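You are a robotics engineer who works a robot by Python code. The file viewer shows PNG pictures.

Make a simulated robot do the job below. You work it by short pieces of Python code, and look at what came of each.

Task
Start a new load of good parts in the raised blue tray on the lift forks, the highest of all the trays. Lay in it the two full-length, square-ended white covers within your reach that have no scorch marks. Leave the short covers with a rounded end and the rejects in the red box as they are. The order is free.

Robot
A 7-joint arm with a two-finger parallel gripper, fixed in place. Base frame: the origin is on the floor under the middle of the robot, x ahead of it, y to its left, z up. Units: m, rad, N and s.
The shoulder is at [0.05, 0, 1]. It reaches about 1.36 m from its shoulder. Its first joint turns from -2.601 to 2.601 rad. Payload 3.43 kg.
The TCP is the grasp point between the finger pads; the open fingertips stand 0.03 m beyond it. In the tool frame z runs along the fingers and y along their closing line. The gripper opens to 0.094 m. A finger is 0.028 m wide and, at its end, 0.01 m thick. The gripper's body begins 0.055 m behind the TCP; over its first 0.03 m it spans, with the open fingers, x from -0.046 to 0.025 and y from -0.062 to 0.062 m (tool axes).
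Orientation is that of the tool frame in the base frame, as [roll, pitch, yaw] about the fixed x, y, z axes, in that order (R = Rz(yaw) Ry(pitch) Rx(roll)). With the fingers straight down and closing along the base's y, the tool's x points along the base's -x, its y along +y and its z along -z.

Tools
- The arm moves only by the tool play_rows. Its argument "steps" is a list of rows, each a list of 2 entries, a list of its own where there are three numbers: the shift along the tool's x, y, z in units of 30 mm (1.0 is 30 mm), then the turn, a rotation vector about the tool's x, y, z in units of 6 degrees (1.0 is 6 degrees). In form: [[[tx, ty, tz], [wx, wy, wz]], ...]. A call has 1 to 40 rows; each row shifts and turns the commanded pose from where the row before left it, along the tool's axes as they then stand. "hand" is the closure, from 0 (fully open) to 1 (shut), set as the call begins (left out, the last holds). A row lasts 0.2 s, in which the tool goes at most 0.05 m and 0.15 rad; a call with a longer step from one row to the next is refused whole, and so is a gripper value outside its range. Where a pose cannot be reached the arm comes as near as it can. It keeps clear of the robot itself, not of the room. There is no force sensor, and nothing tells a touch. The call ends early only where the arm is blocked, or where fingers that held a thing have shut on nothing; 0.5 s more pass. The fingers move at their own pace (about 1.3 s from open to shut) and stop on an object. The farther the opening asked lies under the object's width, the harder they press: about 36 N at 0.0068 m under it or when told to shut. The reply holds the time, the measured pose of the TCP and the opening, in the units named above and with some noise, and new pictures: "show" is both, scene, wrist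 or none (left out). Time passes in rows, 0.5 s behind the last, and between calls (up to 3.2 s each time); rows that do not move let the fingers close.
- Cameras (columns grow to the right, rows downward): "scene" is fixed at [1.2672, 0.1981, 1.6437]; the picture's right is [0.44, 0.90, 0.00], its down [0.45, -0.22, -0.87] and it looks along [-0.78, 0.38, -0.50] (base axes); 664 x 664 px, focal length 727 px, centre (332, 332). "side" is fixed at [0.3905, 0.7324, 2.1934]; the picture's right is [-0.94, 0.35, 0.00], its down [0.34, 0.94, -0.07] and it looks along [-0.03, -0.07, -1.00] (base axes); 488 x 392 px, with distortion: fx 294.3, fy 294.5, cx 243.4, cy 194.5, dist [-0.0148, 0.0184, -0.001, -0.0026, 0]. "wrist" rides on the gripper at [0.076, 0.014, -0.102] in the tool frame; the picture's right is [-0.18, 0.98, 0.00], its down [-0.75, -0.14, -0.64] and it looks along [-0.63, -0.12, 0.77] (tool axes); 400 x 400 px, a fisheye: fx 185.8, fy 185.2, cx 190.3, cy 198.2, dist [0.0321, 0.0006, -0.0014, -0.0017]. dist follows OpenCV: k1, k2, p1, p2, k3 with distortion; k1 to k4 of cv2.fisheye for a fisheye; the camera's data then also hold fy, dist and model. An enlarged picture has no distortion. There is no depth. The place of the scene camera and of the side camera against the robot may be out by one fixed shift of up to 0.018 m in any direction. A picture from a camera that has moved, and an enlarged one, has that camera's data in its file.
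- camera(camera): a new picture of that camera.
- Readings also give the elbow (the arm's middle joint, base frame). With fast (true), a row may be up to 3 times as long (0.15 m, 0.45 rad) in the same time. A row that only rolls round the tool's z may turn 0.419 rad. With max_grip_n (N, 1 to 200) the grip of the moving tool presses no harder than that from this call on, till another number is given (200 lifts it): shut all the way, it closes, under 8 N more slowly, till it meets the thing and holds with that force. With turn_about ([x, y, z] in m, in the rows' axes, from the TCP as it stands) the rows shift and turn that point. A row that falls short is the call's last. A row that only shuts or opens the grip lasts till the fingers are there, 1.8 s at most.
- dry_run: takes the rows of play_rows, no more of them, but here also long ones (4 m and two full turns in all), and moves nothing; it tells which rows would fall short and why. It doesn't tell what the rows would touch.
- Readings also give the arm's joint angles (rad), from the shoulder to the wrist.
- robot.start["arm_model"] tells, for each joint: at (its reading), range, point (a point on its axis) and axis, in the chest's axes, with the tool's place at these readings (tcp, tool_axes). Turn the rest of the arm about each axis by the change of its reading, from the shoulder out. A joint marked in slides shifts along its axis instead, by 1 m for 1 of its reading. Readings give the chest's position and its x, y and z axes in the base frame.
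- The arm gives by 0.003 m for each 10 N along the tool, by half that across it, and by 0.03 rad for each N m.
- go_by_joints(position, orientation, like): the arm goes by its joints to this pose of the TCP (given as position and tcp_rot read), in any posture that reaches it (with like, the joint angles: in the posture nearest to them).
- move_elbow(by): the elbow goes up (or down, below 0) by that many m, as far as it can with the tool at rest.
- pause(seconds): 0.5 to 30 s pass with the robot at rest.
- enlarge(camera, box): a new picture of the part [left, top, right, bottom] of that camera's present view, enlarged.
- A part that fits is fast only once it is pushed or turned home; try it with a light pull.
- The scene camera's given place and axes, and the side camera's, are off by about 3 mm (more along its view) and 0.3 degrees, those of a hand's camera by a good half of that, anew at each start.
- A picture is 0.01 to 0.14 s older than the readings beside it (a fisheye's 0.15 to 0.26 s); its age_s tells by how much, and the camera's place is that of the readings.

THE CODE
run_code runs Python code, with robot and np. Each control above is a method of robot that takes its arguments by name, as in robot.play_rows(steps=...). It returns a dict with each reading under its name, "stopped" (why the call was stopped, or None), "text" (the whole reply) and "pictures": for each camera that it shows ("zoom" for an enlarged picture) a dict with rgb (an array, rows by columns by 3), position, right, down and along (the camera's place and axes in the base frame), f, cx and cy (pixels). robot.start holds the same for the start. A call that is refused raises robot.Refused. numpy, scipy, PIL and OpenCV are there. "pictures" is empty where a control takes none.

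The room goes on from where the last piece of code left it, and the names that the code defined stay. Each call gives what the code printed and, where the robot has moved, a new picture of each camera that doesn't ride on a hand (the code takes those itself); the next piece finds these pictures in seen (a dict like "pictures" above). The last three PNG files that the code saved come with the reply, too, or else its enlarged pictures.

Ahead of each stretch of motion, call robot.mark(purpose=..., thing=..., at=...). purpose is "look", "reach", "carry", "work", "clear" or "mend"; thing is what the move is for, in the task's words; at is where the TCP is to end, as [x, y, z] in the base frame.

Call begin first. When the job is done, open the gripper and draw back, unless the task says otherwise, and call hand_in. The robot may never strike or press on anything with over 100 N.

Request:
begin()

```text
The code runs in /workdir/runs/start0.
time_s: 0.0
position: [0.9522, 0.2373, 1.1373]
tcp_rot: [-3.142, 0.0, -3.14]
grip_width: 0.0939
joint angles: [-0.258, 1.918, 0.246, 0.246, 0.0, -1.918, 0.258]
elbow: [0.8605, 0.2147, 1.3023]
chest position: [-0.0, -0.0, 0.9991]
chest axes: [[1.0, 0.0, 0.0], [0.0, 1.0, 0.0], [0.0, 0.0, 1.0]]
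at 0 s; pictures: scene, side
```

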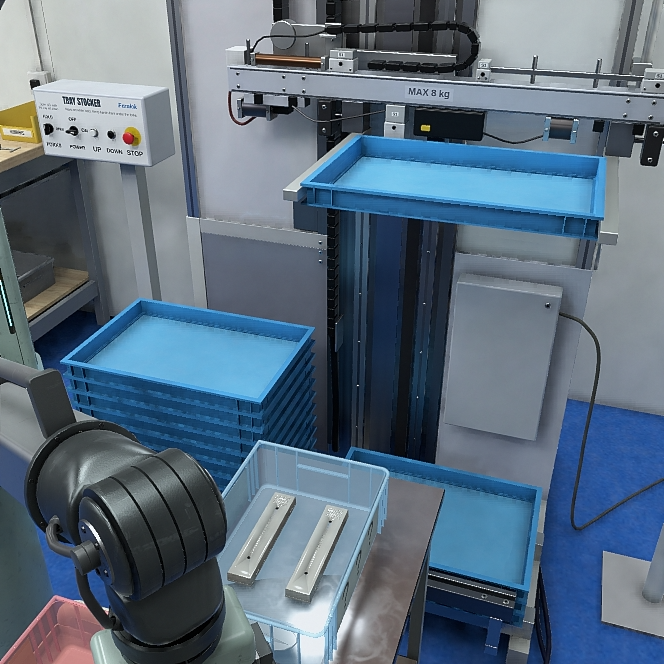

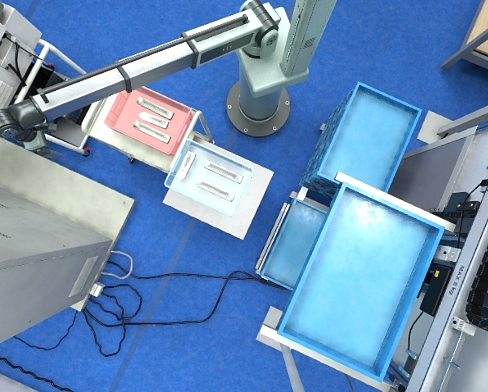

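```python
from PIL import Image
print(robot.start.keys())
print(robot.start['arm_model'])
for k,v in robot.start['pictures'].items():
    print(k,{a:b for a,b in v.items() if a!='rgb'})
z1=robot.enlarge(camera='side',box=[155,125,265,235])
z2=robot.enlarge(camera='scene',box=[200,430,420,650])
z3=robot.enlarge(camera='side',box=[95,70,205,180])
print(z1['text'])
for z in (z1,z2,z3):
    print({a:(b if a!='rgb' else b.shape) for a,b in z['pictures']['zoom'].items()})
```

```text
dict_keys(['stopped', 'text', 'time_s', 'position', 'tcp_rot', 'grip_width', 'joint angles', 'elbow', 'chest position', 'chest axes', 'pictures', 'arm_model'])
{'at': [-0.25813, 1.91742, 0.24592, 0.24592, 0.0, -1.91742, 0.25813], 'range': [[-2.56563, 2.56563], [0.66323, 2.40855], [0.0, 0.33161], [0.0, 0.33161], [-2.86234, 2.86234], [-2.00713, 2.00713], [-3.00197, 3.00197]], 'point': [[0.05, 0.0, -0.13], [0.05, 0.0, 0.0], [0.6193, 0.1503, 0.2127], [0.8612, 0.2142, 0.303], [0.8612, 0.2142, 0.303], [0.9521, 0.2382, 0.337], [0.9521, 0.2382, 0.272]], 'axis': [[0.0, 0.0, -1.0], [0.2553, -0.9669, 0.0], [0.9094, 0.2401, 0.3397], [0.9094, 0.2401, 0.3397], [0.9094, 0.2401, 0.3397], [0.2553, -0.9669, 0.0001], [0.0001, -0.0001, -1.0]], 'slides': [False, False, True, True, False, False, False], 'tcp': [0.9521, 0.2382, 0.137], 'tool_axes': [[-1.0, 0.0, -0.0001], [0.0, 1.0, -0.0001], [0.0001, -0.0001, -1.0]]}
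scene {'position': array([1.2672, 0.1981, 1.6437]), 'right': array([0.4433, 0.8964, 0.    ]), 'down': array([ 0.4461, -0.2206, -0.8674]), 'along': array([-0.7775,  0.3845, -0.4976]), 'f': 727.3, 'cx': 332.0, 'cy': 332.0, 'age_s': 0.108}
wrist {'position': array([0.8755, 0.2524, 1.2382]), 'right': array([ 1.838e-01,  9.830e-01, -2.000e-04]), 'down': array([ 0.7529, -0.1406,  0.643 ]), 'along': array([ 0.632 , -0.1184, -0.766 ]), 'f': 185.8, 'cx': 190.3, 'cy': 198.2, 'fy': 185.2, 'dist': array([ 0.0321,  0.0006, -0.0014, -0.0017]), 'model': 'fisheye', 'age_s': 0.19}
side {'position': array([0.3905, 0.7324, 2.1934]), 'right': array([-0.9385,  0.3453,  0.    ]), 'down': array([ 0.3444,  0.9359, -0.0737]), 'along': array([-0.0254, -0.0692, -0.9973]), 'f': 294.3, 'cx': 243.4, 'cy': 194.5, 'fy': 294.5, 'dist': array([-0.0148,  0.0184, -0.001 , -0.0026,  0.    ]), 'model': 'radial', 'age_s': 0.071}
3.56 times; it has an f, cx and cy of its own
{'position': array([0.3905, 0.7324, 2.1934]), 'right': array([-0.9385,  0.3453,  0.    ]), 'down': array([ 0.3444,  0.9359, -0.0737]), 'along': array([-0.0254, -0.0692, -0.9973]), 'f': 1048.2, 'cx': 362.6, 'cy': 247.3, 'age_s': 0.071, 'rgb': (392, 488, 3)}
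{'position': array([1.2672, 0.1981, 1.6437]), 'right': array([0.4433, 0.8964, 0.    ]), 'down': array([ 0.4461, -0.2206, -0.8674]), 'along': array([-0.7775,  0.3845, -0.4976]), 'f': 2195.3, 'cx': 398.4, 'cy': -295.8, 'age_s': 0.108, 'rgb': (664, 664, 3)}
{'position': array([0.3905, 0.7324, 2.1934]), 'right': array([-0.9385,  0.3453,  0.    ]), 'down': array([ 0.3444,  0.9359, -0.0737]), 'along': array([-0.0254, -0.0692, -0.9973]), 'f': 1047.4, 'cx': 575.8, 'cy': 443.0, 'age_s': 0.071, 'rgb': (392, 488, 3)}
at 0 s; pictures: 002_zoom.png, 003_zoom.png, 004_zoom.png
```

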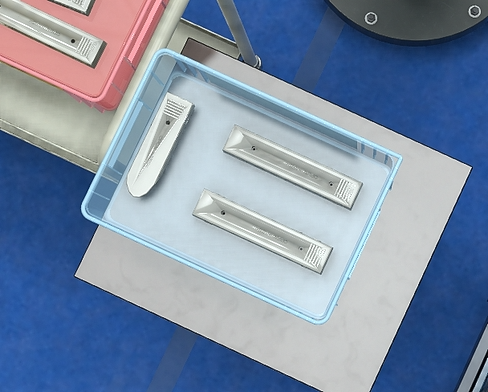

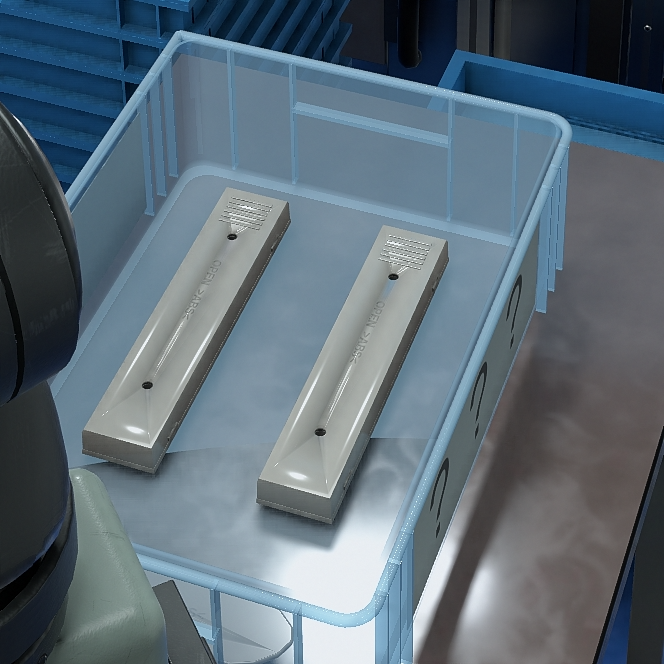

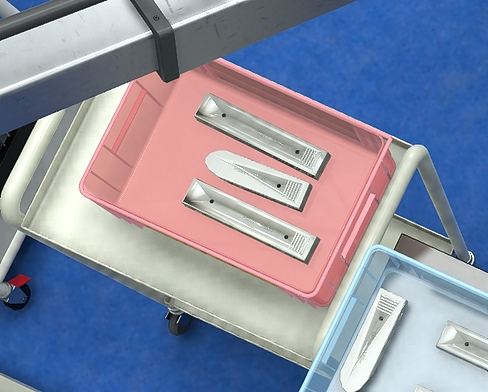

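```python
Z={}
def zoom(name,cam,box,scale=2):
    z=robot.enlarge(camera=cam,box=box)['pictures']['zoom']
    Z[name]=z
    im=Image.fromarray(z['rgb'])
    im=im.resize((im.width*scale,im.height*scale),Image.LANCZOS)
    im.save(name+'.png')
    print(name,z['f'],z['cx'],z['cy'],z['rgb'].shape)
    return z
Z['side_bin']=z1['pictures']['zoom'];Z['scene_bin']=z2['pictures']['zoom']
zoom('side_cov','side',[178,148,259,213])
zoom('scene_cov','scene',[220,480,355,615])
Image.fromarray(robot.start['pictures']['wrist']['rgb']).resize((800,800),Image.LANCZOS).save('w0.png')
```

```text
side_cov 1772.6 393.6 279.9 (392, 488, 3)
scene_cov 3577.5 550.9 -727.9 (664, 664, 3)
at 0 s; pictures: side_cov.png, scene_cov.png, w0.png
```

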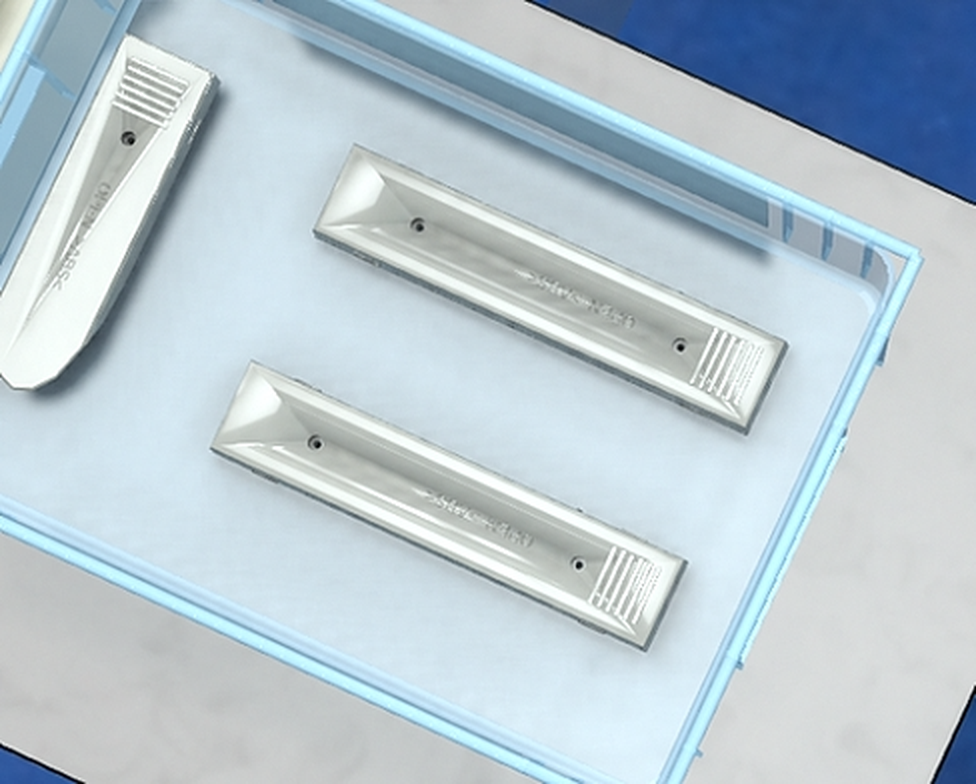

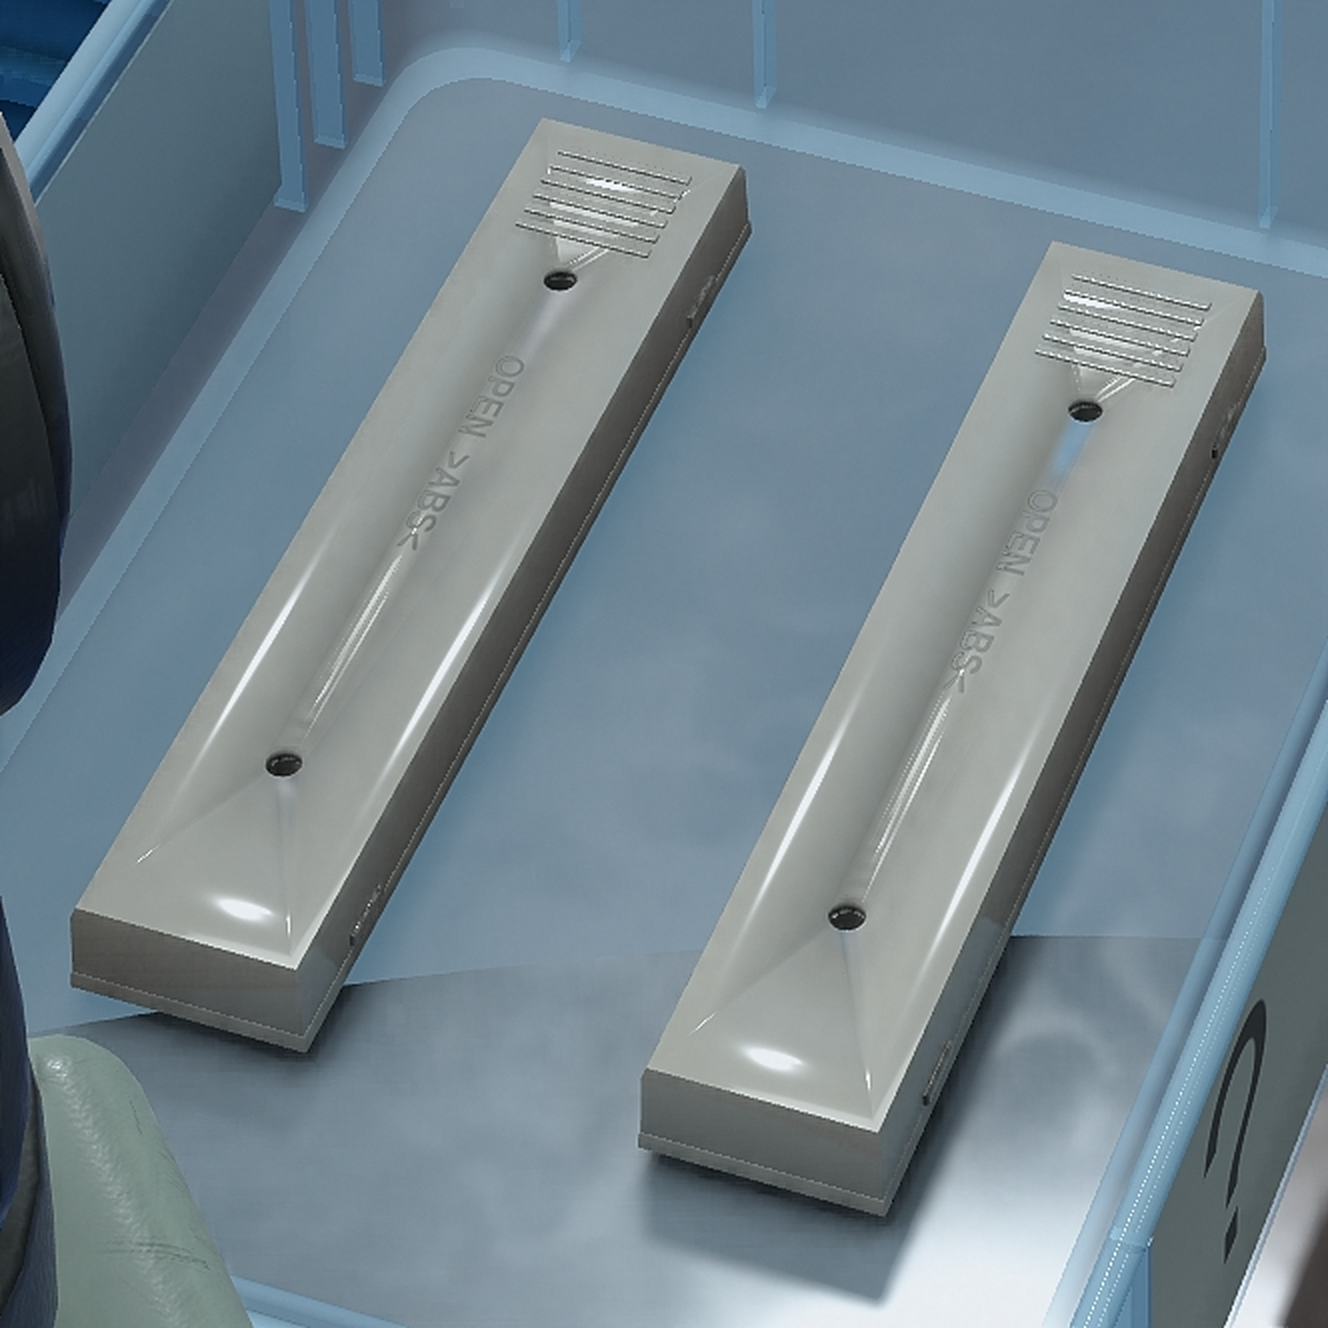

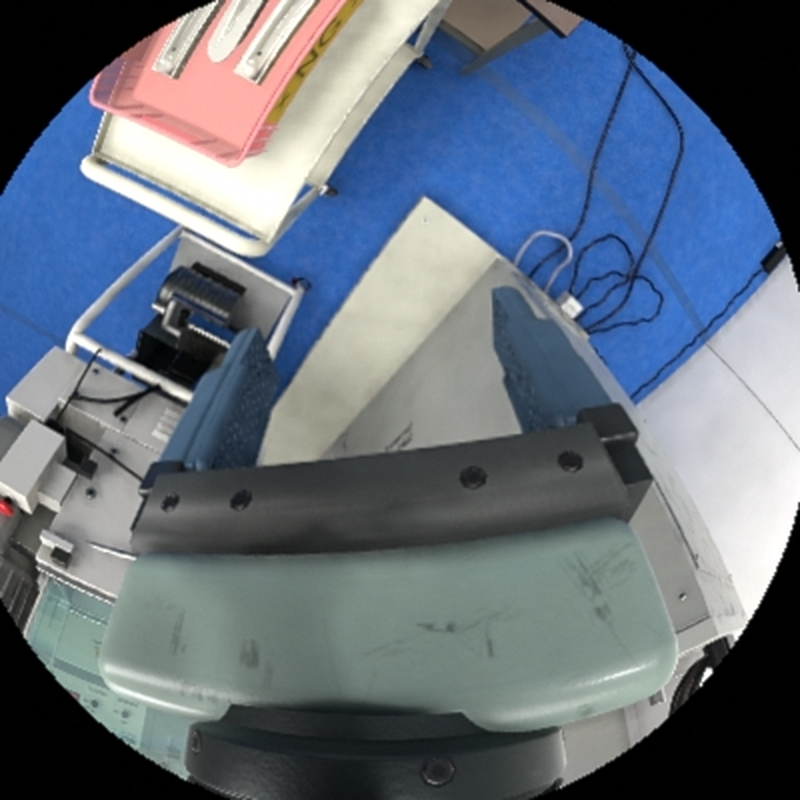

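```python
import cv2
def ray(p,u,v):
    fy=p.get('fy',p['f'])
    K=np.array([[p['f'],0,p['cx']],[0,fy,p['cy']],[0,0,1.]])
    if 'dist' in p:
        pt=np.array([[[u,v]]],float)
        if p['model']=='fisheye':
            x,y=cv2.fisheye.undistortPoints(pt,K,np.array(p['dist'],float))[0,0]
        else:
            x,y=cv2.undistortPoints(pt,K,np.array(p['dist'],float))[0,0]
    else:
        x=(u-p['cx'])/p['f'];y=(v-p['cy'])/fy
    d=x*np.array(p['right'])+y*np.array(p['down'])+np.array(p['along'])
    return np.array(p['position']),d/np.linalg.norm(d)
def tri(*rs):
    A=np.zeros((3,3));b=np.zeros(3)
    for o,d in rs:
        M=np.eye(3)-np.outer(d,d);A+=M;b+=M@o
    x=np.linalg.solve(A,b)
    return x,[np.linalg.norm(np.cross(x-o,d)) for o,d in rs]
def proj(p,X):
    X=np.atleast_2d(np.array(X,float))-p['position']
    c=np.stack([X@p['right'],X@p['down'],X@p['along']],1)
    fy=p.get('fy',p['f'])
    K=np.array([[p['f'],0,p['cx']],[0,fy,p['cy']],[0,0,1.]])
    if 'dist' in p:
        if p['model']=='fisheye':
            return cv2.fisheye.projectPoints(c[None],np.zeros(3),np.zeros(3),K,np.array(p['dist'],float))[0].reshape(-1,2)
        return cv2.projectPoints(c,np.zeros(3),np.zeros(3),K,np.array(p['dist'],float))[0].reshape(-1,2)
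    return np.stack([c[:,0]/c[:,2]*p['f']+p['cx'],c[:,1]/c[:,2]*fy+p['cy']],1)
def onz(r,z):
    o,d=r;return o+d*(z-o[2])/d[2]
def rz(name,u,v,s=2):
    return ray(Z[name],(u+.5)/s-.5,(v+.5)/s-.5)
np.set_printoptions(precision=4,suppress=True,linewidth=150)
F={'A_h1':((418,225),(284,765)),'A_h2':((680,346),(560,280)),'B_h1':((316,443),(847,917)),'B_h2':((578,564),(1085,411)),
'A_c1':((357,146),(78,908)),'A_c2':((314,230),(297,968)),'A_c3':((745,428),(739,165)),'A_c4':((784,342),(544,119)),
'B_c1':((253,362),(647,1068)),'B_c2':((211,447),(879,1132)),'B_c3':((643,647),(1258,290)),'B_c4':((683,561),(1053,241))}
P={}
for k,(a,b) in F.items():
    P[k],e=tri(rz('side_cov',*a),rz('scene_cov',*b));print(k,P[k],np.round(e,4))
zoom('side_tray','side',[240,160,488,392])
zoom('scene_tray','scene',[270,0,664,394])
```

```text
A_h1 [0.45   0.4491 0.7365] [0.0019 0.0019]
A_h2 [0.3653 0.5339 0.7363] [0.0017 0.0017]
B_h1 [0.5203 0.5197 0.736 ] [0.0016 0.0016]
B_h2 [0.4358 0.6042 0.7358] [0.0015 0.0015]
A_c1 [0.4626 0.4089 0.7354] [0.0018 0.0018]
A_c2 [0.4911 0.4361 0.7367] [0.0017 0.0017]
A_c3 [0.3517 0.575  0.7356] [0.0015 0.0015]
A_c4 [0.3244 0.5474 0.7357] [0.0019 0.0019]
B_c1 [0.5334 0.479  0.7355] [0.0016 0.0016]
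B_c2 [0.5615 0.5064 0.7362] [0.0016 0.0016]
B_c3 [0.4223 0.6455 0.7354] [0.0014 0.0014]
B_c4 [0.3947 0.6179 0.7353] [0.0015 0.0015]
side_tray 494.3 69.2 57.9 (392, 488, 3)
scene_tray 1225.8 104.5 559.5 (664, 664, 3)
at 0 s; pictures: side_tray.png, scene_tray.png
```

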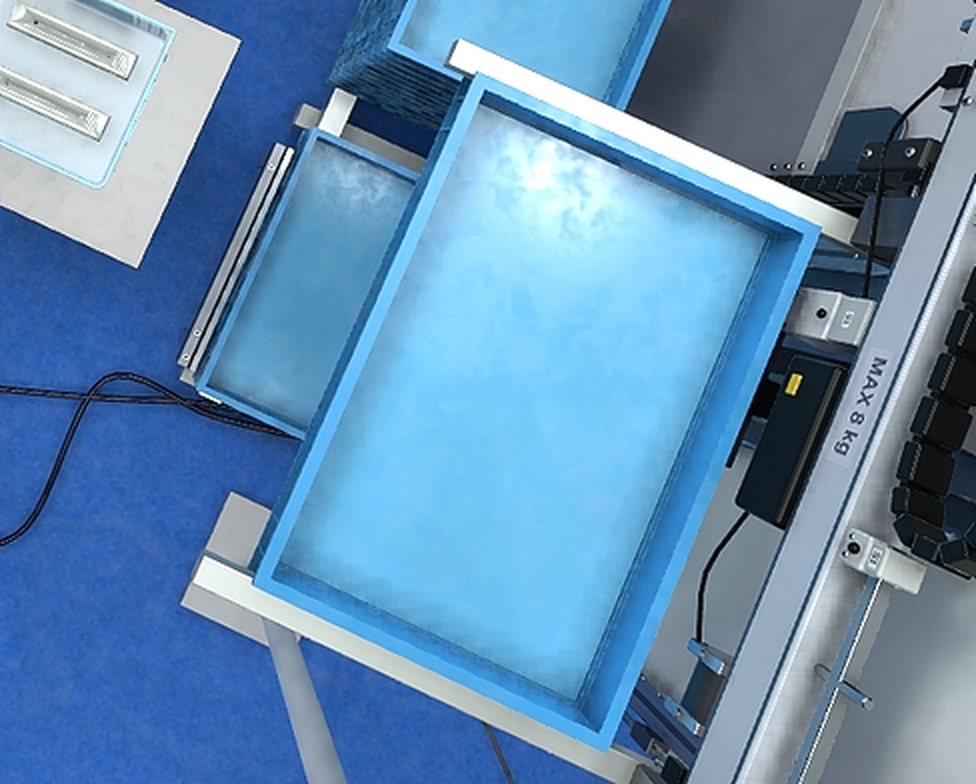

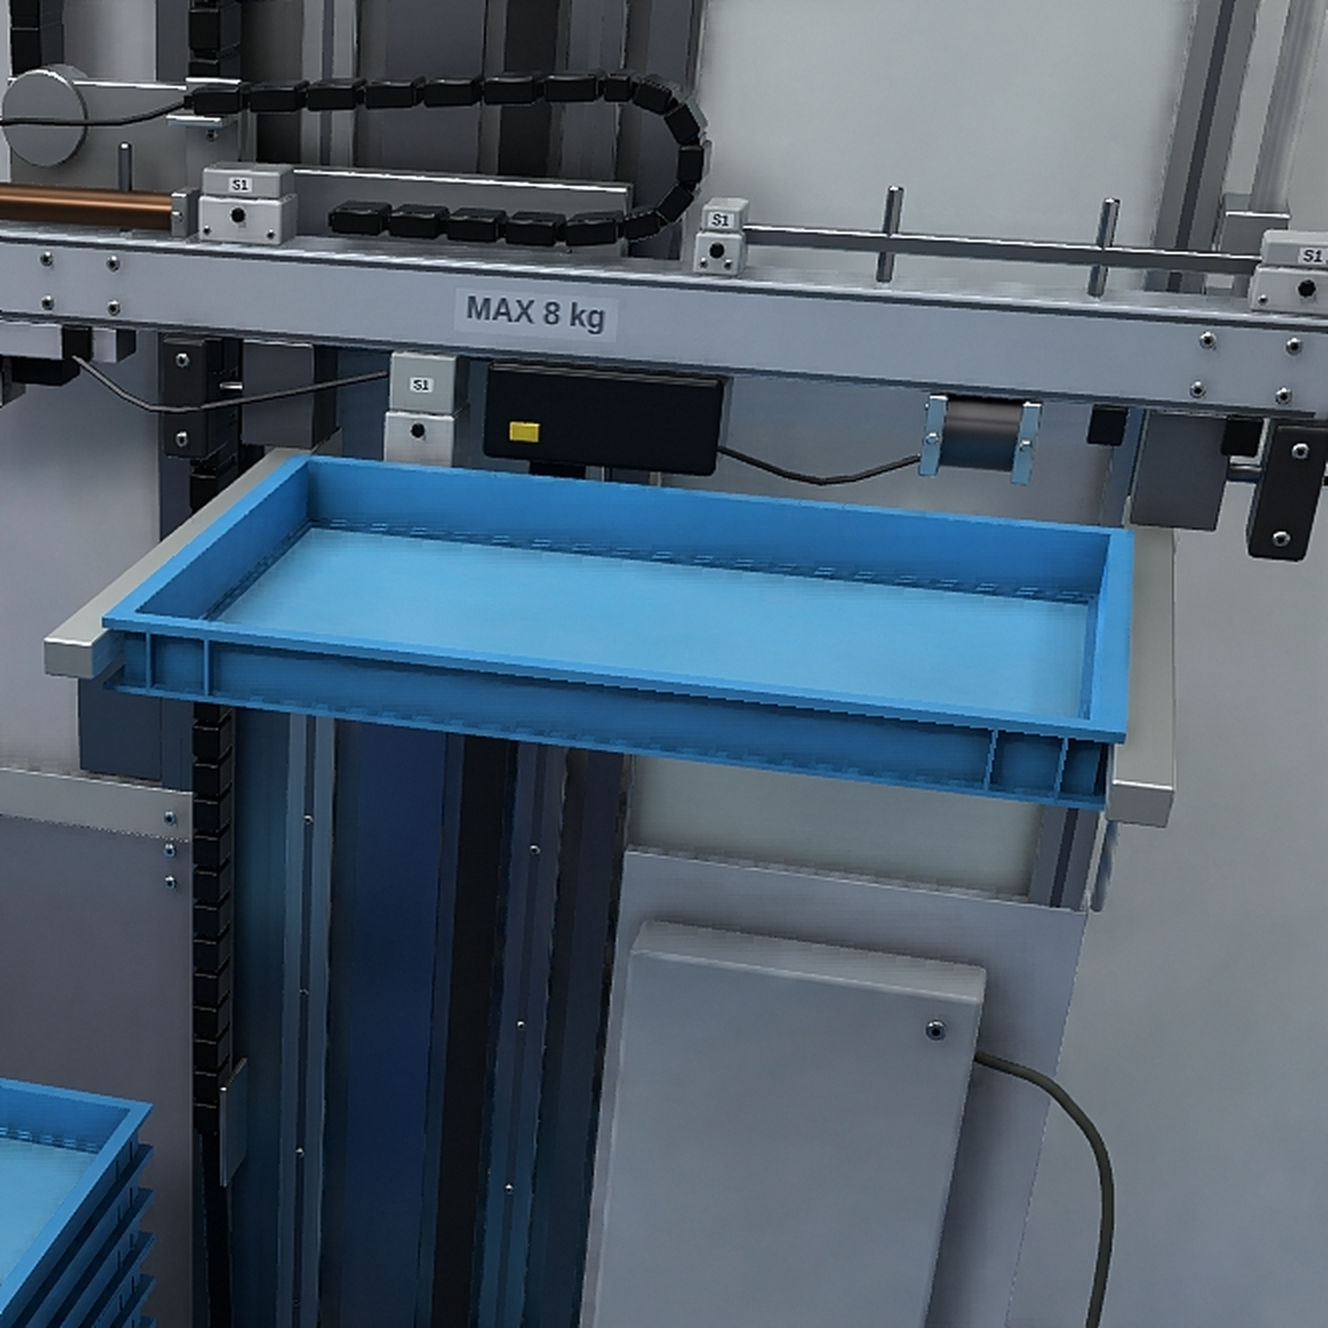

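```python
F2={'T_nl':((477,74),(103,617)),'T_nr':((254,585),(1125,733)),'T_fr':((607,752),(1133,531)),'T_fl':((822,229),(294,454)),
'Tfloor_fl':((769,236),(316,526)),'Tfloor_fr':((577,703),(1090,603)),'yellow':((794,384),(524,432)),'S1':((821,313),(418,431)),'S1b':((853,548),(717,251)),'max8':((857,414),(553,315)),'fork_l':((459,40),(45,638))}
for k,(a,b) in F2.items():
    P[k],e=tri(rz('side_tray',*a),rz('scene_tray',*b));print(k,P[k],np.round(e,4))
F3={'bin_fl':((402,157),(179,32)),'bin_fr':((325,321),(568,120)),'bin_nr':((84,215),(368,620))}
for k,(a,b) in F3.items():
    P[k],e=tri(rz('side_bin',*a,s=1),rz('scene_bin',*b,s=1));print(k,P[k],np.round(e,4))
print('bin_nl',onz(rz('side_bin',163,50,s=1),P['bin_fr'][2]))
# cover height
for k,uv in (('A_c2',(306,1052)),('B_c2',(886,1217)),('B_c1',(638,1147)),('A_c1',(71,986))):
    x,e=tri((P[k],np.array([0,0,1.])),rz('scene_cov',*uv));print(k,x,e)
for c in 'AB':
    cs=np.array([P[f'{c}_c{i}'] for i in (1,2,3,4)])
    d=P[c+'_h2']-P[c+'_h1']
    print(c,cs.mean(0),np.degrees(np.arctan2(d[1],d[0])),np.linalg.norm(cs[0]-cs[1]),np.linalg.norm(cs[1]-cs[2]))
zoom('side_hand','side',[0,60,130,190])
zoom('side_base','side',[190,0,350,140])
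zoom('scene_hand','scene',[0,360,304,664])
```

```text
T_nl [0.0294 0.7419 1.1982] [0.0007 0.0007]
T_nr [0.4188 1.1343 1.195 ] [0.001 0.001]
T_fr [0.1538 1.3991 1.1946] [0.0012 0.0012]
T_fl [-0.2375  1.0066  1.1974] [0.001 0.001]
Tfloor_fl [-0.209   1.0076  1.1542] [0.0027 0.0027]
Tfloor_fr [0.1541 1.3731 1.1516] [0.0012 0.0012]
yellow [-0.138   1.1287  1.2213] [0.0018 0.0018]
S1 [-0.1925  1.0775  1.2155] [0.0021 0.0021]
S1b [-0.0655  1.2201  1.3431] [0.0014 0.0014]
max8 [-0.1382  1.1433  1.2967] [0.0039 0.0039]
fork_l [0.0321 0.7039 1.1926] [0.0016 0.0016]
bin_fl [0.2655 0.5435 0.8129] [0.002 0.002]
bin_fr [0.437  0.7134 0.8113] [0.0033 0.0033]
bin_nr [0.6875 0.4691 0.8103] [0.0006 0.0006]
bin_nl [0.5149 0.2952 0.8113]
A_c2 [0.4914 0.437  0.7167] [np.float64(0.0010100079506341667), np.float64(0.0010100079506341348)]
B_c2 [0.562  0.5075 0.7163] [np.float64(0.0011859788213723118), np.float64(0.001185978821372375)]
B_c1 [0.5334 0.4787 0.7171] [np.float64(0.00021641760065287046), np.float64(0.00021641760065279876)]
A_c1 [0.4625 0.4086 0.7171] [np.float64(0.0003023772096071104), np.float64(0.0003023772096070914)]
A [0.4075 0.4918 0.7358] 134.99488652410113 0.039415919110649636 0.19683186564798202
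B [0.478  0.5622 0.7356] 135.01102171489495 0.03925314729255466 0.19678757952328424
side_hand 886.3 750.7 404.4 (392, 488, 3)
side_base 821.6 168.5 543.6 (392, 488, 3)
scene_hand 1588.7 725.2 -61.2 (664, 664, 3)
at 0 s; pictures: side_hand.png, side_base.png, scene_hand.png
```

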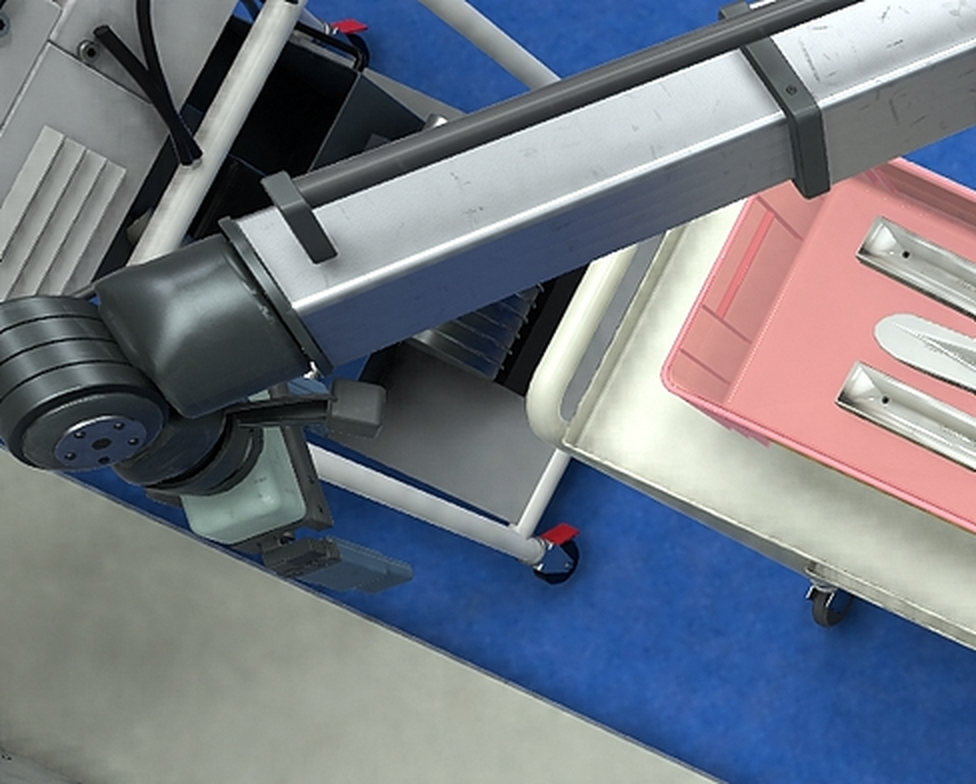

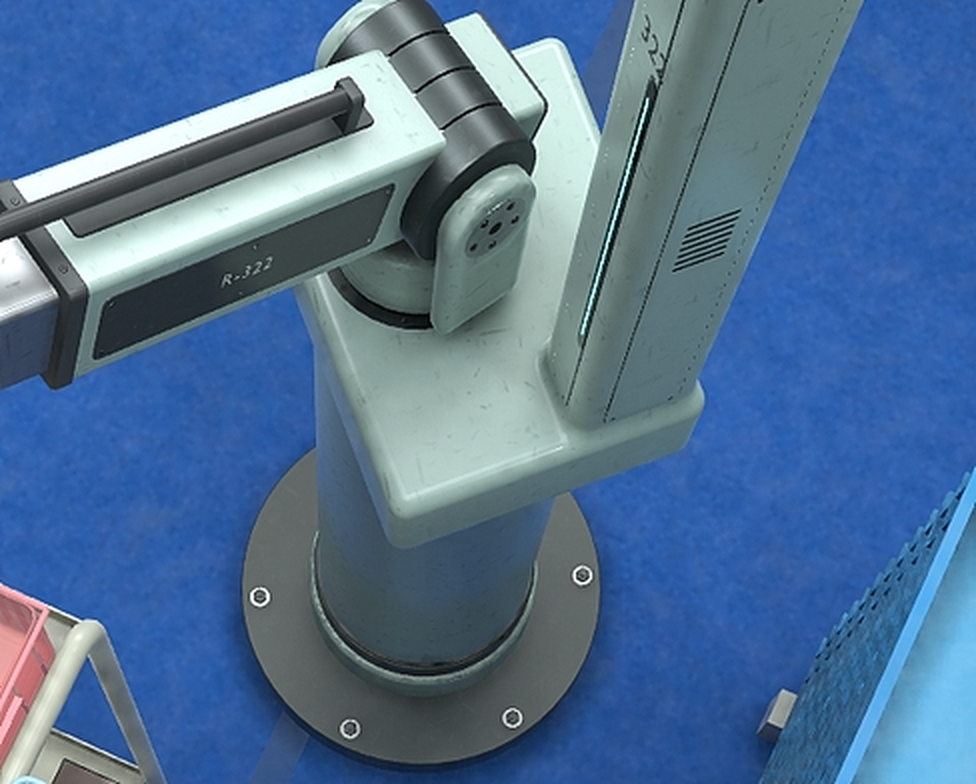

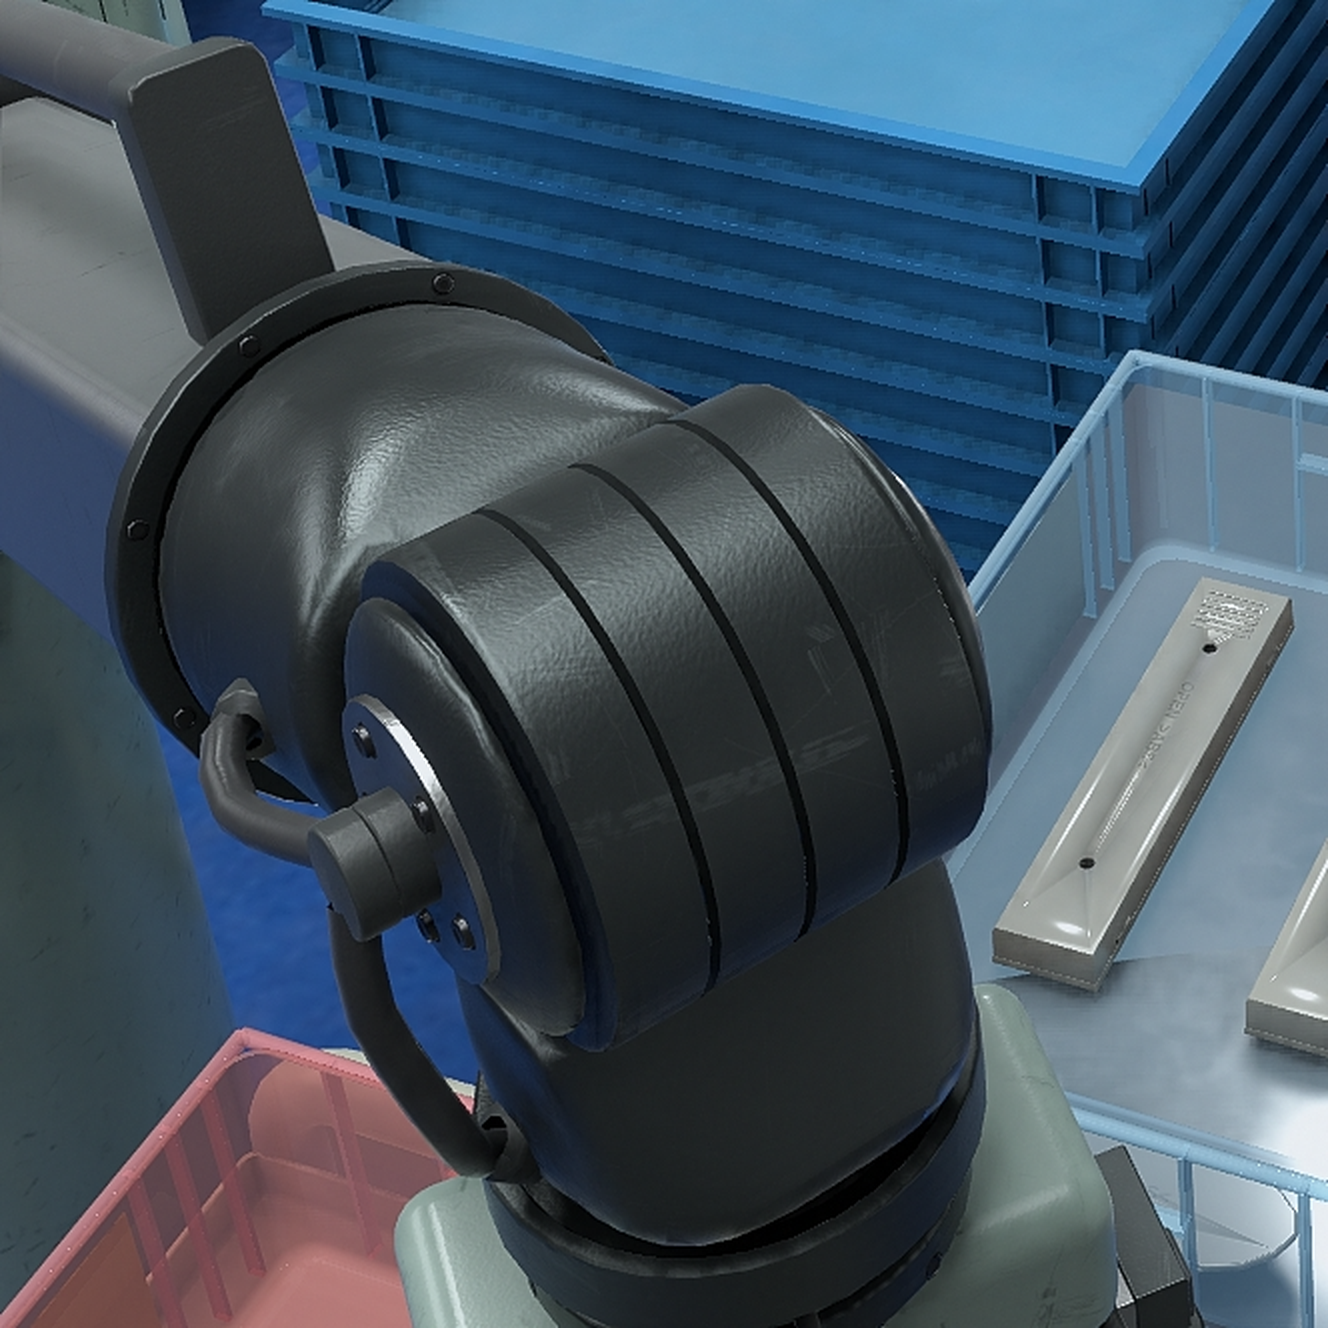

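```python
zoom('side_wall','side',[180,130,261,195])
zoom('scene_wall','scene',[205,430,316,541])
zoom('scene_wallr','scene',[290,440,420,664])
```

```text
side_wall 1774.4 381.6 388.5 (392, 488, 3)
scene_wall 4351.0 759.7 -586.2 (664, 664, 3)
scene_wallr 2156.1 263.8 -320.1 (664, 664, 3)
at 0 s; pictures: side_wall.png, scene_wall.png, scene_wallr.png
```

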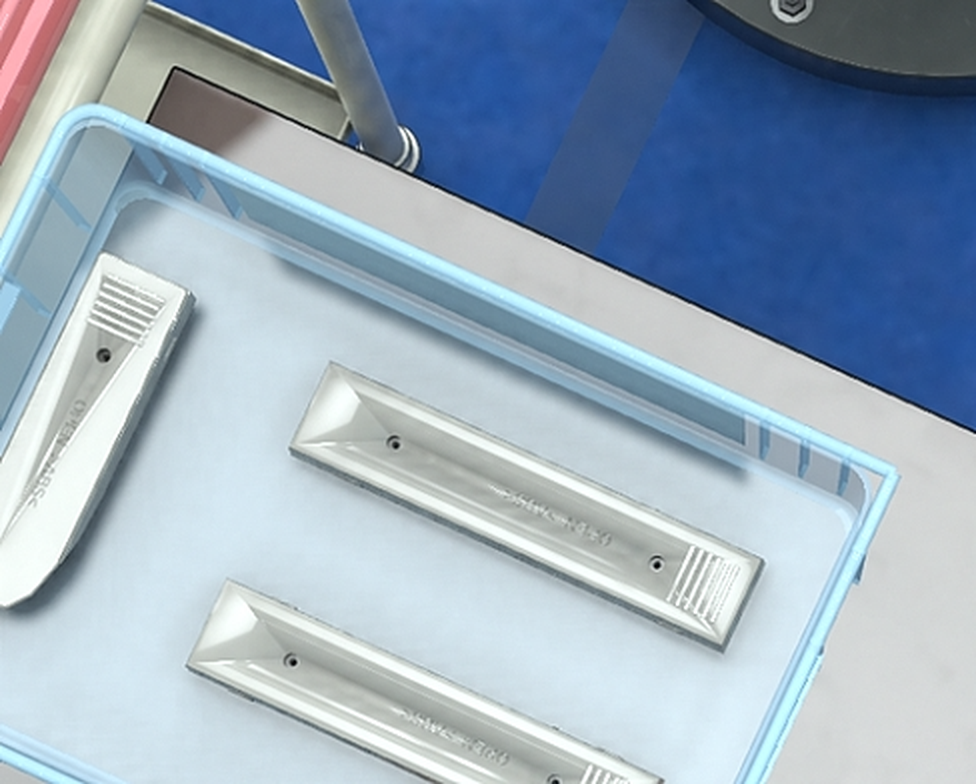

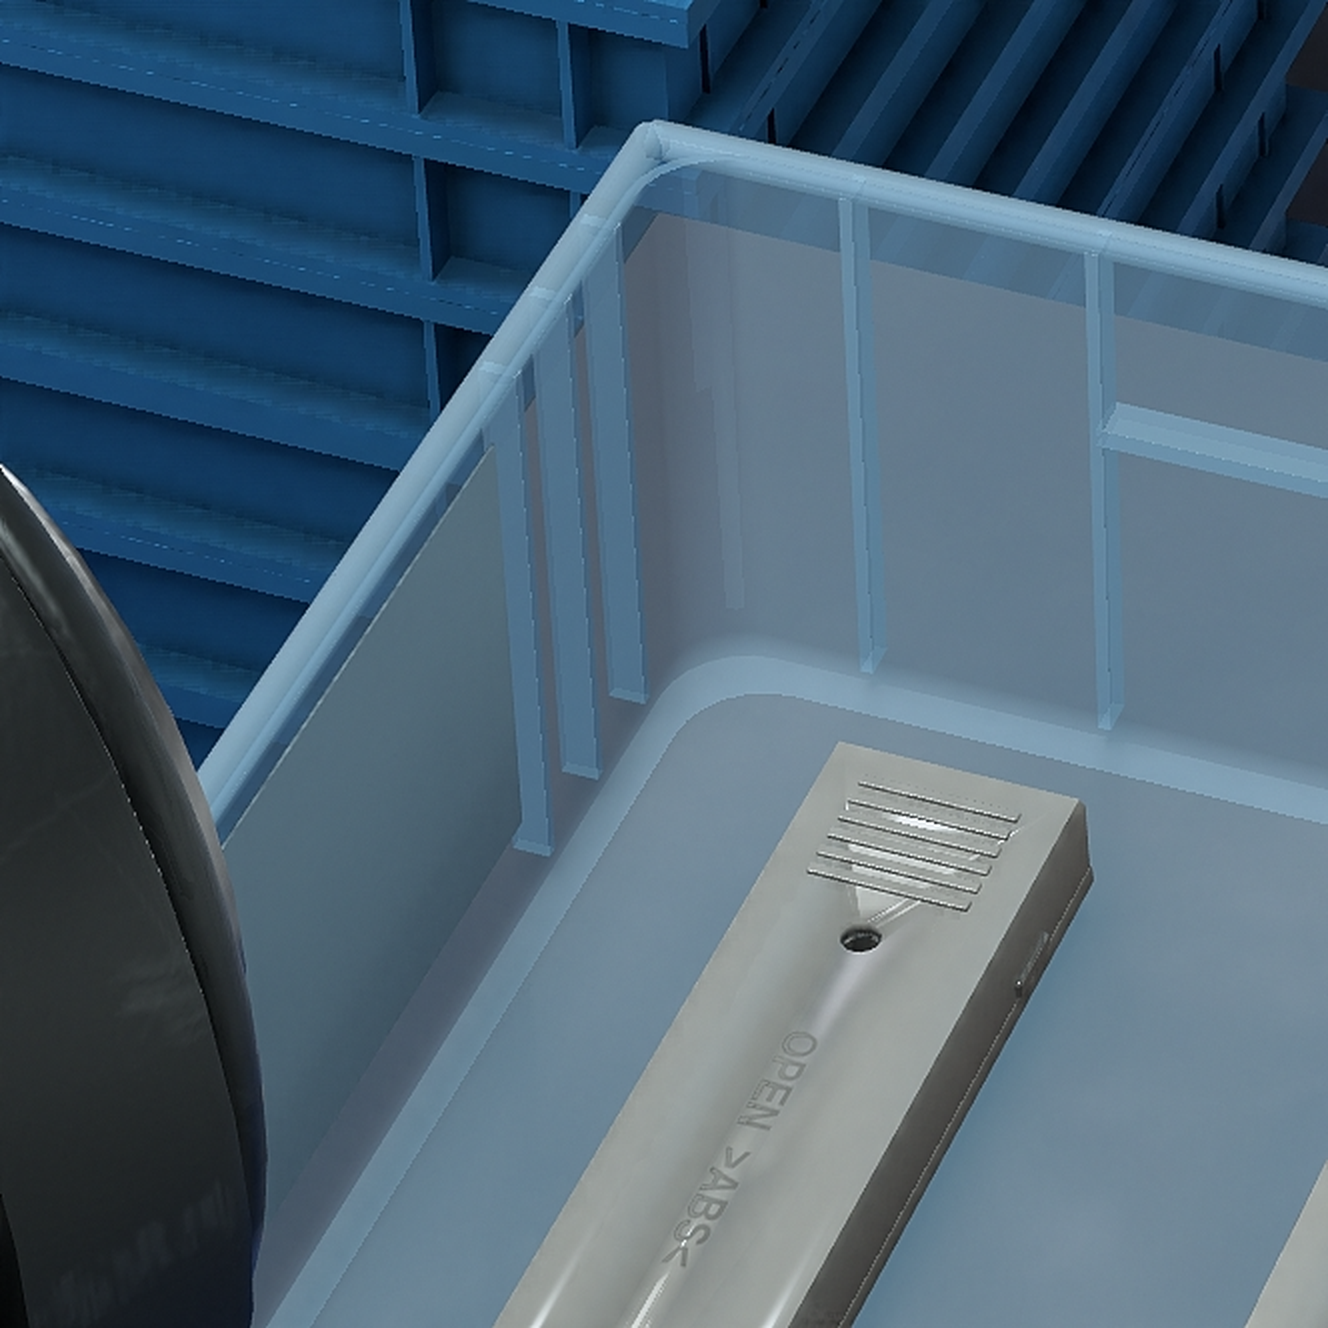

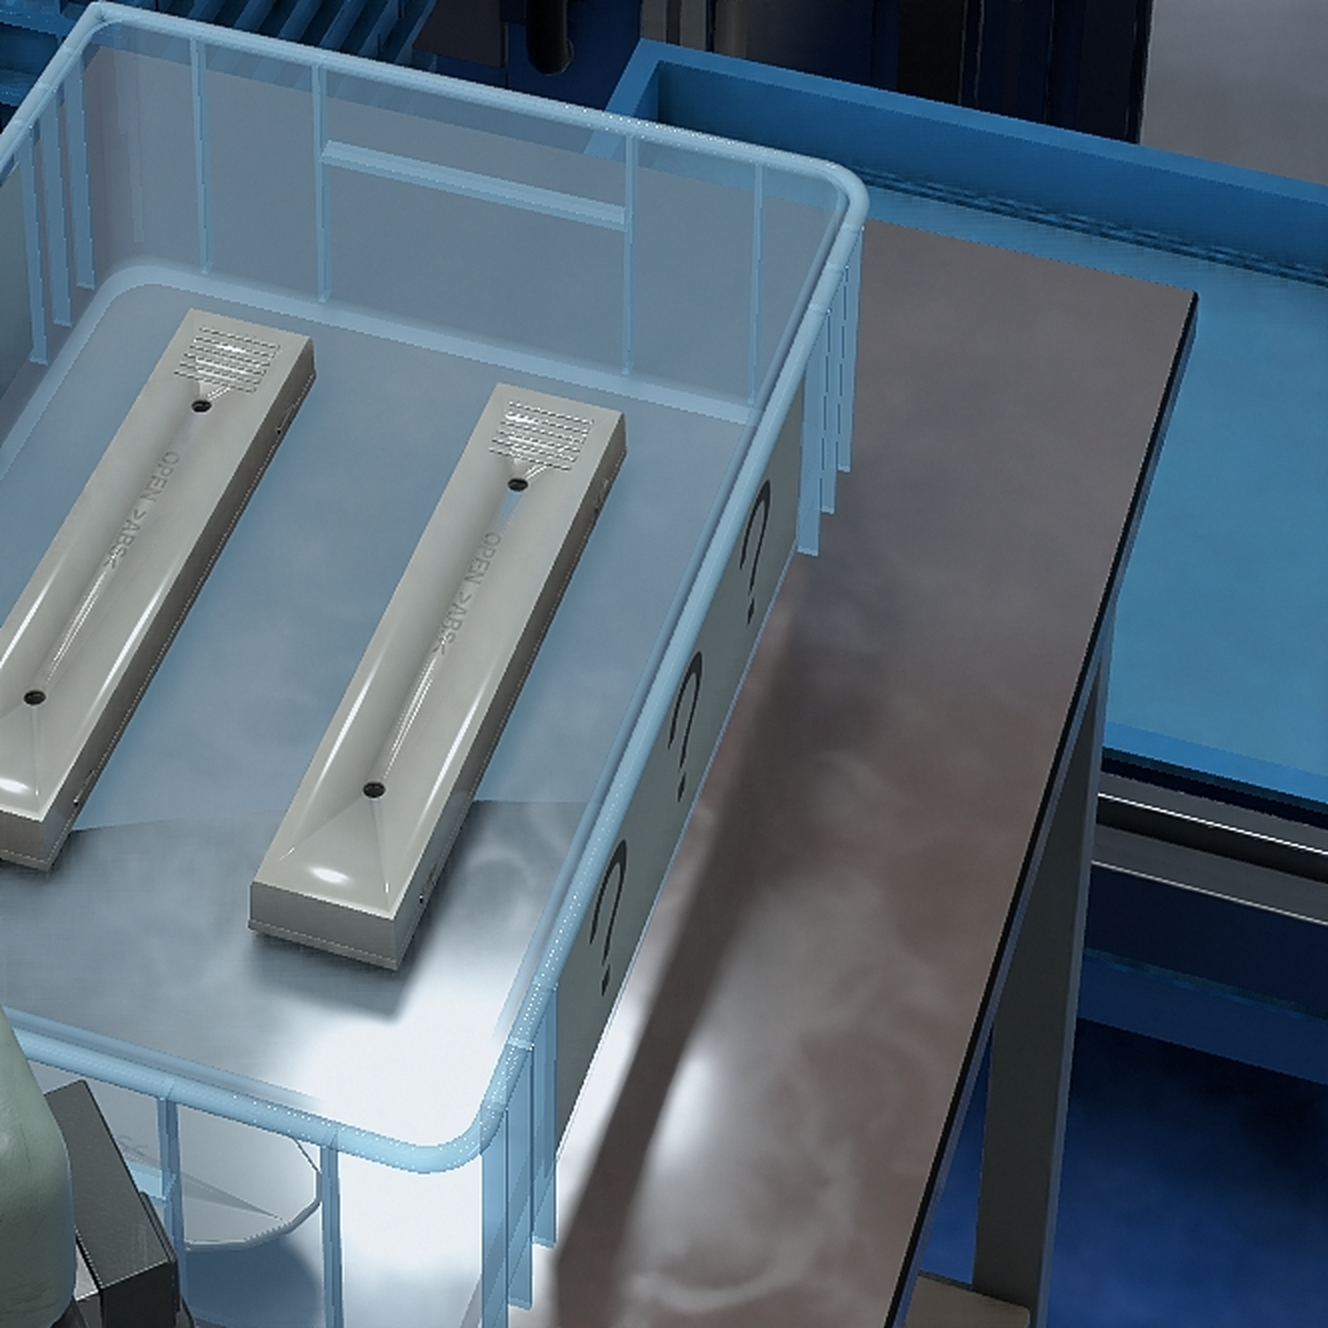

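```python
U=np.array([1,1,0])/2**.5;V=np.array([-1,1,0])/2**.5
uvz=lambda p:np.array([p@U,p@V,p[2]])
x,e=tri(rz('side_wall',893,474),rz('scene_wall',655,136));print('rim corner centre',x,uvz(x),e)
zr=x[2]
for nm,uv in (('side_wall',(520,300)),('side_wall',(514,314)),('scene_wall',(328,592)),('scene_wall',(348,604)),('scene_wallr',(680,668)),('scene_wallr',(655,660)),('side_cov',(300,655)),('side_cov',(307,638))):
    print(nm,uv,uvz(onz(rz(nm,*uv),zr)))
for c in 'AB':
    P[c]=(P[c+'_h1']+P[c+'_h2'])/2;print(c,P[c],uvz(P[c]))
x,e=tri(rz('side_bin',472,168,s=1),rz('scene_wallr',1196,292));print('table?',x,e)
x,e=tri(rz('side_tray',137,268),rz('scene_wallr',1196,292));print('table corner',x,e)
# base bolts
for zb in (0.02,0.03):
    b=np.array([onz(rz('side_base',*uv),zb) for uv in ((260,597),(350,728),(512,718),(582,575))])
    A=np.c_[2*b[:,:2],np.ones(4)];s=np.linalg.lstsq(A,(b[:,:2]**2).sum(1),rcond=None)[0];print('base centre',s[:2],np.sqrt(s[2]+s[0]**2+s[1]**2))
ax=np.array([0.2553,-0.9669,0]);W=np.array([0.9521,0.2382,1.3361])
print(tri((W,ax),rz('side_hand',101,444))[0]-W,tri((W,ax),rz('side_hand',101,444))[1])
print(tri((W,ax),rz('scene_hand',335,884))[0]-W,tri((W,ax),rz('scene_hand',335,884))[1])
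S=np.array([.05,0,.9991]);print(tri((S,ax),rz('side_base',496,228))[0]-S,tri((S,ax),rz('side_base',496,228))[1])
# gripper in tool frame from the wrist picture
from scipy.spatial.transform import Rotation as Rot
w0=robot.start['pictures']['wrist'];Z['w0']=w0
R0=Rot.from_euler('xyz',robot.start['tcp_rot']).as_matrix();p0=np.array(robot.start['position'])
def toolray(r,p,R): return R.T@(r[0]-p),R.T@r[1]
for nm,uv,zt in (('rail L',(155,476),-.055),('rail R',(592,424),-.055),('carr R',(625,406),-.05),('carr L',(148,463),-.05),('tipL',(252,328),.03),('tipR',(497,287),.03)):
    r=toolray(rz('w0',*uv),p0,R0);print(nm,onz(r,zt))
for nm,uv in (('rail L',(155,476)),('rail R',(592,424)),('rail L2',(131,553)),('rail R2',(633,512)),('carr R2',(650,482)),('body L',(102,670)),('body R',(677,660))):
    o,d=toolray(rz('w0',*uv),p0,R0);print(nm,o+d*(0.025-o[0])/d[0],o+d*(0.018-o[0])/d[0])
```

```text
rim corner centre [0.2673 0.5437 0.8125] [0.5734 0.1954 0.8125] [np.float64(0.0018946957311648698), np.float64(0.001894695731164769)]
side_wall (520, 300) [0.5704 0.0326 0.8125]
side_wall (514, 314) [0.5764 0.0328 0.8125]
scene_wall (328, 592) [0.5729 0.0861 0.8125]
scene_wall (348, 604) [0.5766 0.0847 0.8125]
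scene_wallr (680, 668) [ 0.8218 -0.002   0.8125]
scene_wallr (655, 660) [ 0.815  -0.0014  0.8125]
side_cov (300, 655) [0.8147 0.0418 0.8125]
side_cov (307, 638) [0.8076 0.0415 0.8125]
A [0.4076 0.4915 0.7364] [0.6358 0.0593 0.7364]
B [0.478  0.562  0.7359] [0.7354 0.0594 0.7359]
table? [0.3135 0.7102 0.7601] [np.float64(0.18591310103440545), np.float64(0.18591310103440548)]
table corner [0.4345 0.8423 0.7135] [np.float64(0.0020041789836001784), np.float64(0.002004178983600082)]
base centre [-0.0071 -0.0196] 0.21904862813710316
base centre [-0.0053 -0.0161] 0.21804076659234808
[-0.0039  0.0282  0.0017] [np.float64(0.003856504051068788), np.float64(0.0038563625093838423)]
[ 0.0077 -0.0395  0.0027] [np.float64(0.003767483361141561), np.float64(0.003767345697784439)]
[-0.0244  0.0801  0.0014] [np.float64(0.0034711855660296957), np.float64(0.0034710631367049624)]
rail L [ 0.0248 -0.0481 -0.055 ]
rail R [ 0.0246  0.0467 -0.055 ]
carr R [ 0.0227  0.0574 -0.05  ]
carr L [ 0.0243 -0.0537 -0.05  ]
tipL [ 0.0154 -0.0509  0.03  ]
tipR [0.015 0.049 0.03 ]
rail L [ 0.025  -0.0479 -0.0551] [ 0.018  -0.0565 -0.0489]
rail R [ 0.025   0.0464 -0.0553] [ 0.018   0.0507 -0.0492]
rail L2 [ 0.025  -0.045  -0.0755] [ 0.018  -0.0532 -0.072 ]
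rail R2 [ 0.025   0.0459 -0.0754] [ 0.018  0.05  -0.072]
carr R2 [ 0.025   0.0516 -0.0707] [ 0.018   0.0565 -0.0667]
body L [ 0.025  -0.0425 -0.0997] [ 0.018  -0.0503 -0.0995]
body R [ 0.025   0.0442 -0.0995] [ 0.018   0.0481 -0.0993]
at 0 s; pictures: none, as the robot has not moved
```

```python
from scipy.spatial.transform import Slerp
from scipy.interpolate import BSpline
def Rdown(deg):
    a=np.radians(deg);x=np.array([np.cos(a),np.sin(a),0]);z=np.array([0,0,-1.]);return np.c_[x,np.cross(z,x),z]
cmd={'p':np.array([0.9521,0.2380,1.137]),'R':Rdown(180)}
def curve(ctrl,vmax=0.045,nmin=4,ramp=4):
    ctrl=np.array(ctrl,float);k=min(3,len(ctrl)-1)
    t=np.r_[[0]*k,np.linspace(0,1,len(ctrl)-k+1),[1]*k]
    c=BSpline(t,ctrl,k)(np.linspace(0,1,2000));s=np.r_[0,np.cumsum(np.linalg.norm(np.diff(c,axis=0),axis=1))]
    n=nmin
    while True:
        i=np.arange(n)+.5;w=np.sin(np.pi/2*np.minimum(1,np.minimum(i,n-i)/ramp));w/=w.sum()
        if w.max()*s[-1]<=vmax:break
        n+=1
    f=np.minimum(np.cumsum(w),1)
    return np.stack([np.interp(f*s[-1],s,c[:,j]) for j in range(3)],1),f
def slerp(Ra,Rb,f): return Slerp([0,1],Rot.from_matrix([Ra,Rb]))(np.clip(f,0,1)).as_matrix()
def rows(ps,Rs):
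    p,R=cmd['p'],cmd['R'];out=[]
    for q,Q in zip(ps,Rs):
        out.append([(R.T@(q-p)/.03).tolist(),(Rot.from_matrix(R.T@Q).as_rotvec()/np.radians(6)).tolist()]);p,R=q,Q
    return out
def play(ps,Rs,**kw):
    global last
    last=robot.play_rows(steps=rows(ps,Rs),**kw)
    cmd['p'],cmd['R']=np.array(ps[-1]),np.array(Rs[-1])
    print(last['text'],'\nstopped',last['stopped'],'err',np.array(last['position'])-cmd['p'])
    return last
RG=Rdown(135)
pre=np.array([P['B'][0]+.003,P['B'][1]+.006,0.85])
ps,f=curve([cmd['p'],[0.72,0.40,1.07],pre+[0.02,-0.015,0.12],pre])
Rs=slerp(cmd['R'],RG,f/0.9)
d=robot.dry_run(steps=rows(ps,Rs));print(len(ps),d['text'])
```

```text
18 every row is in reach
at 0 s; pictures: scene, side
```

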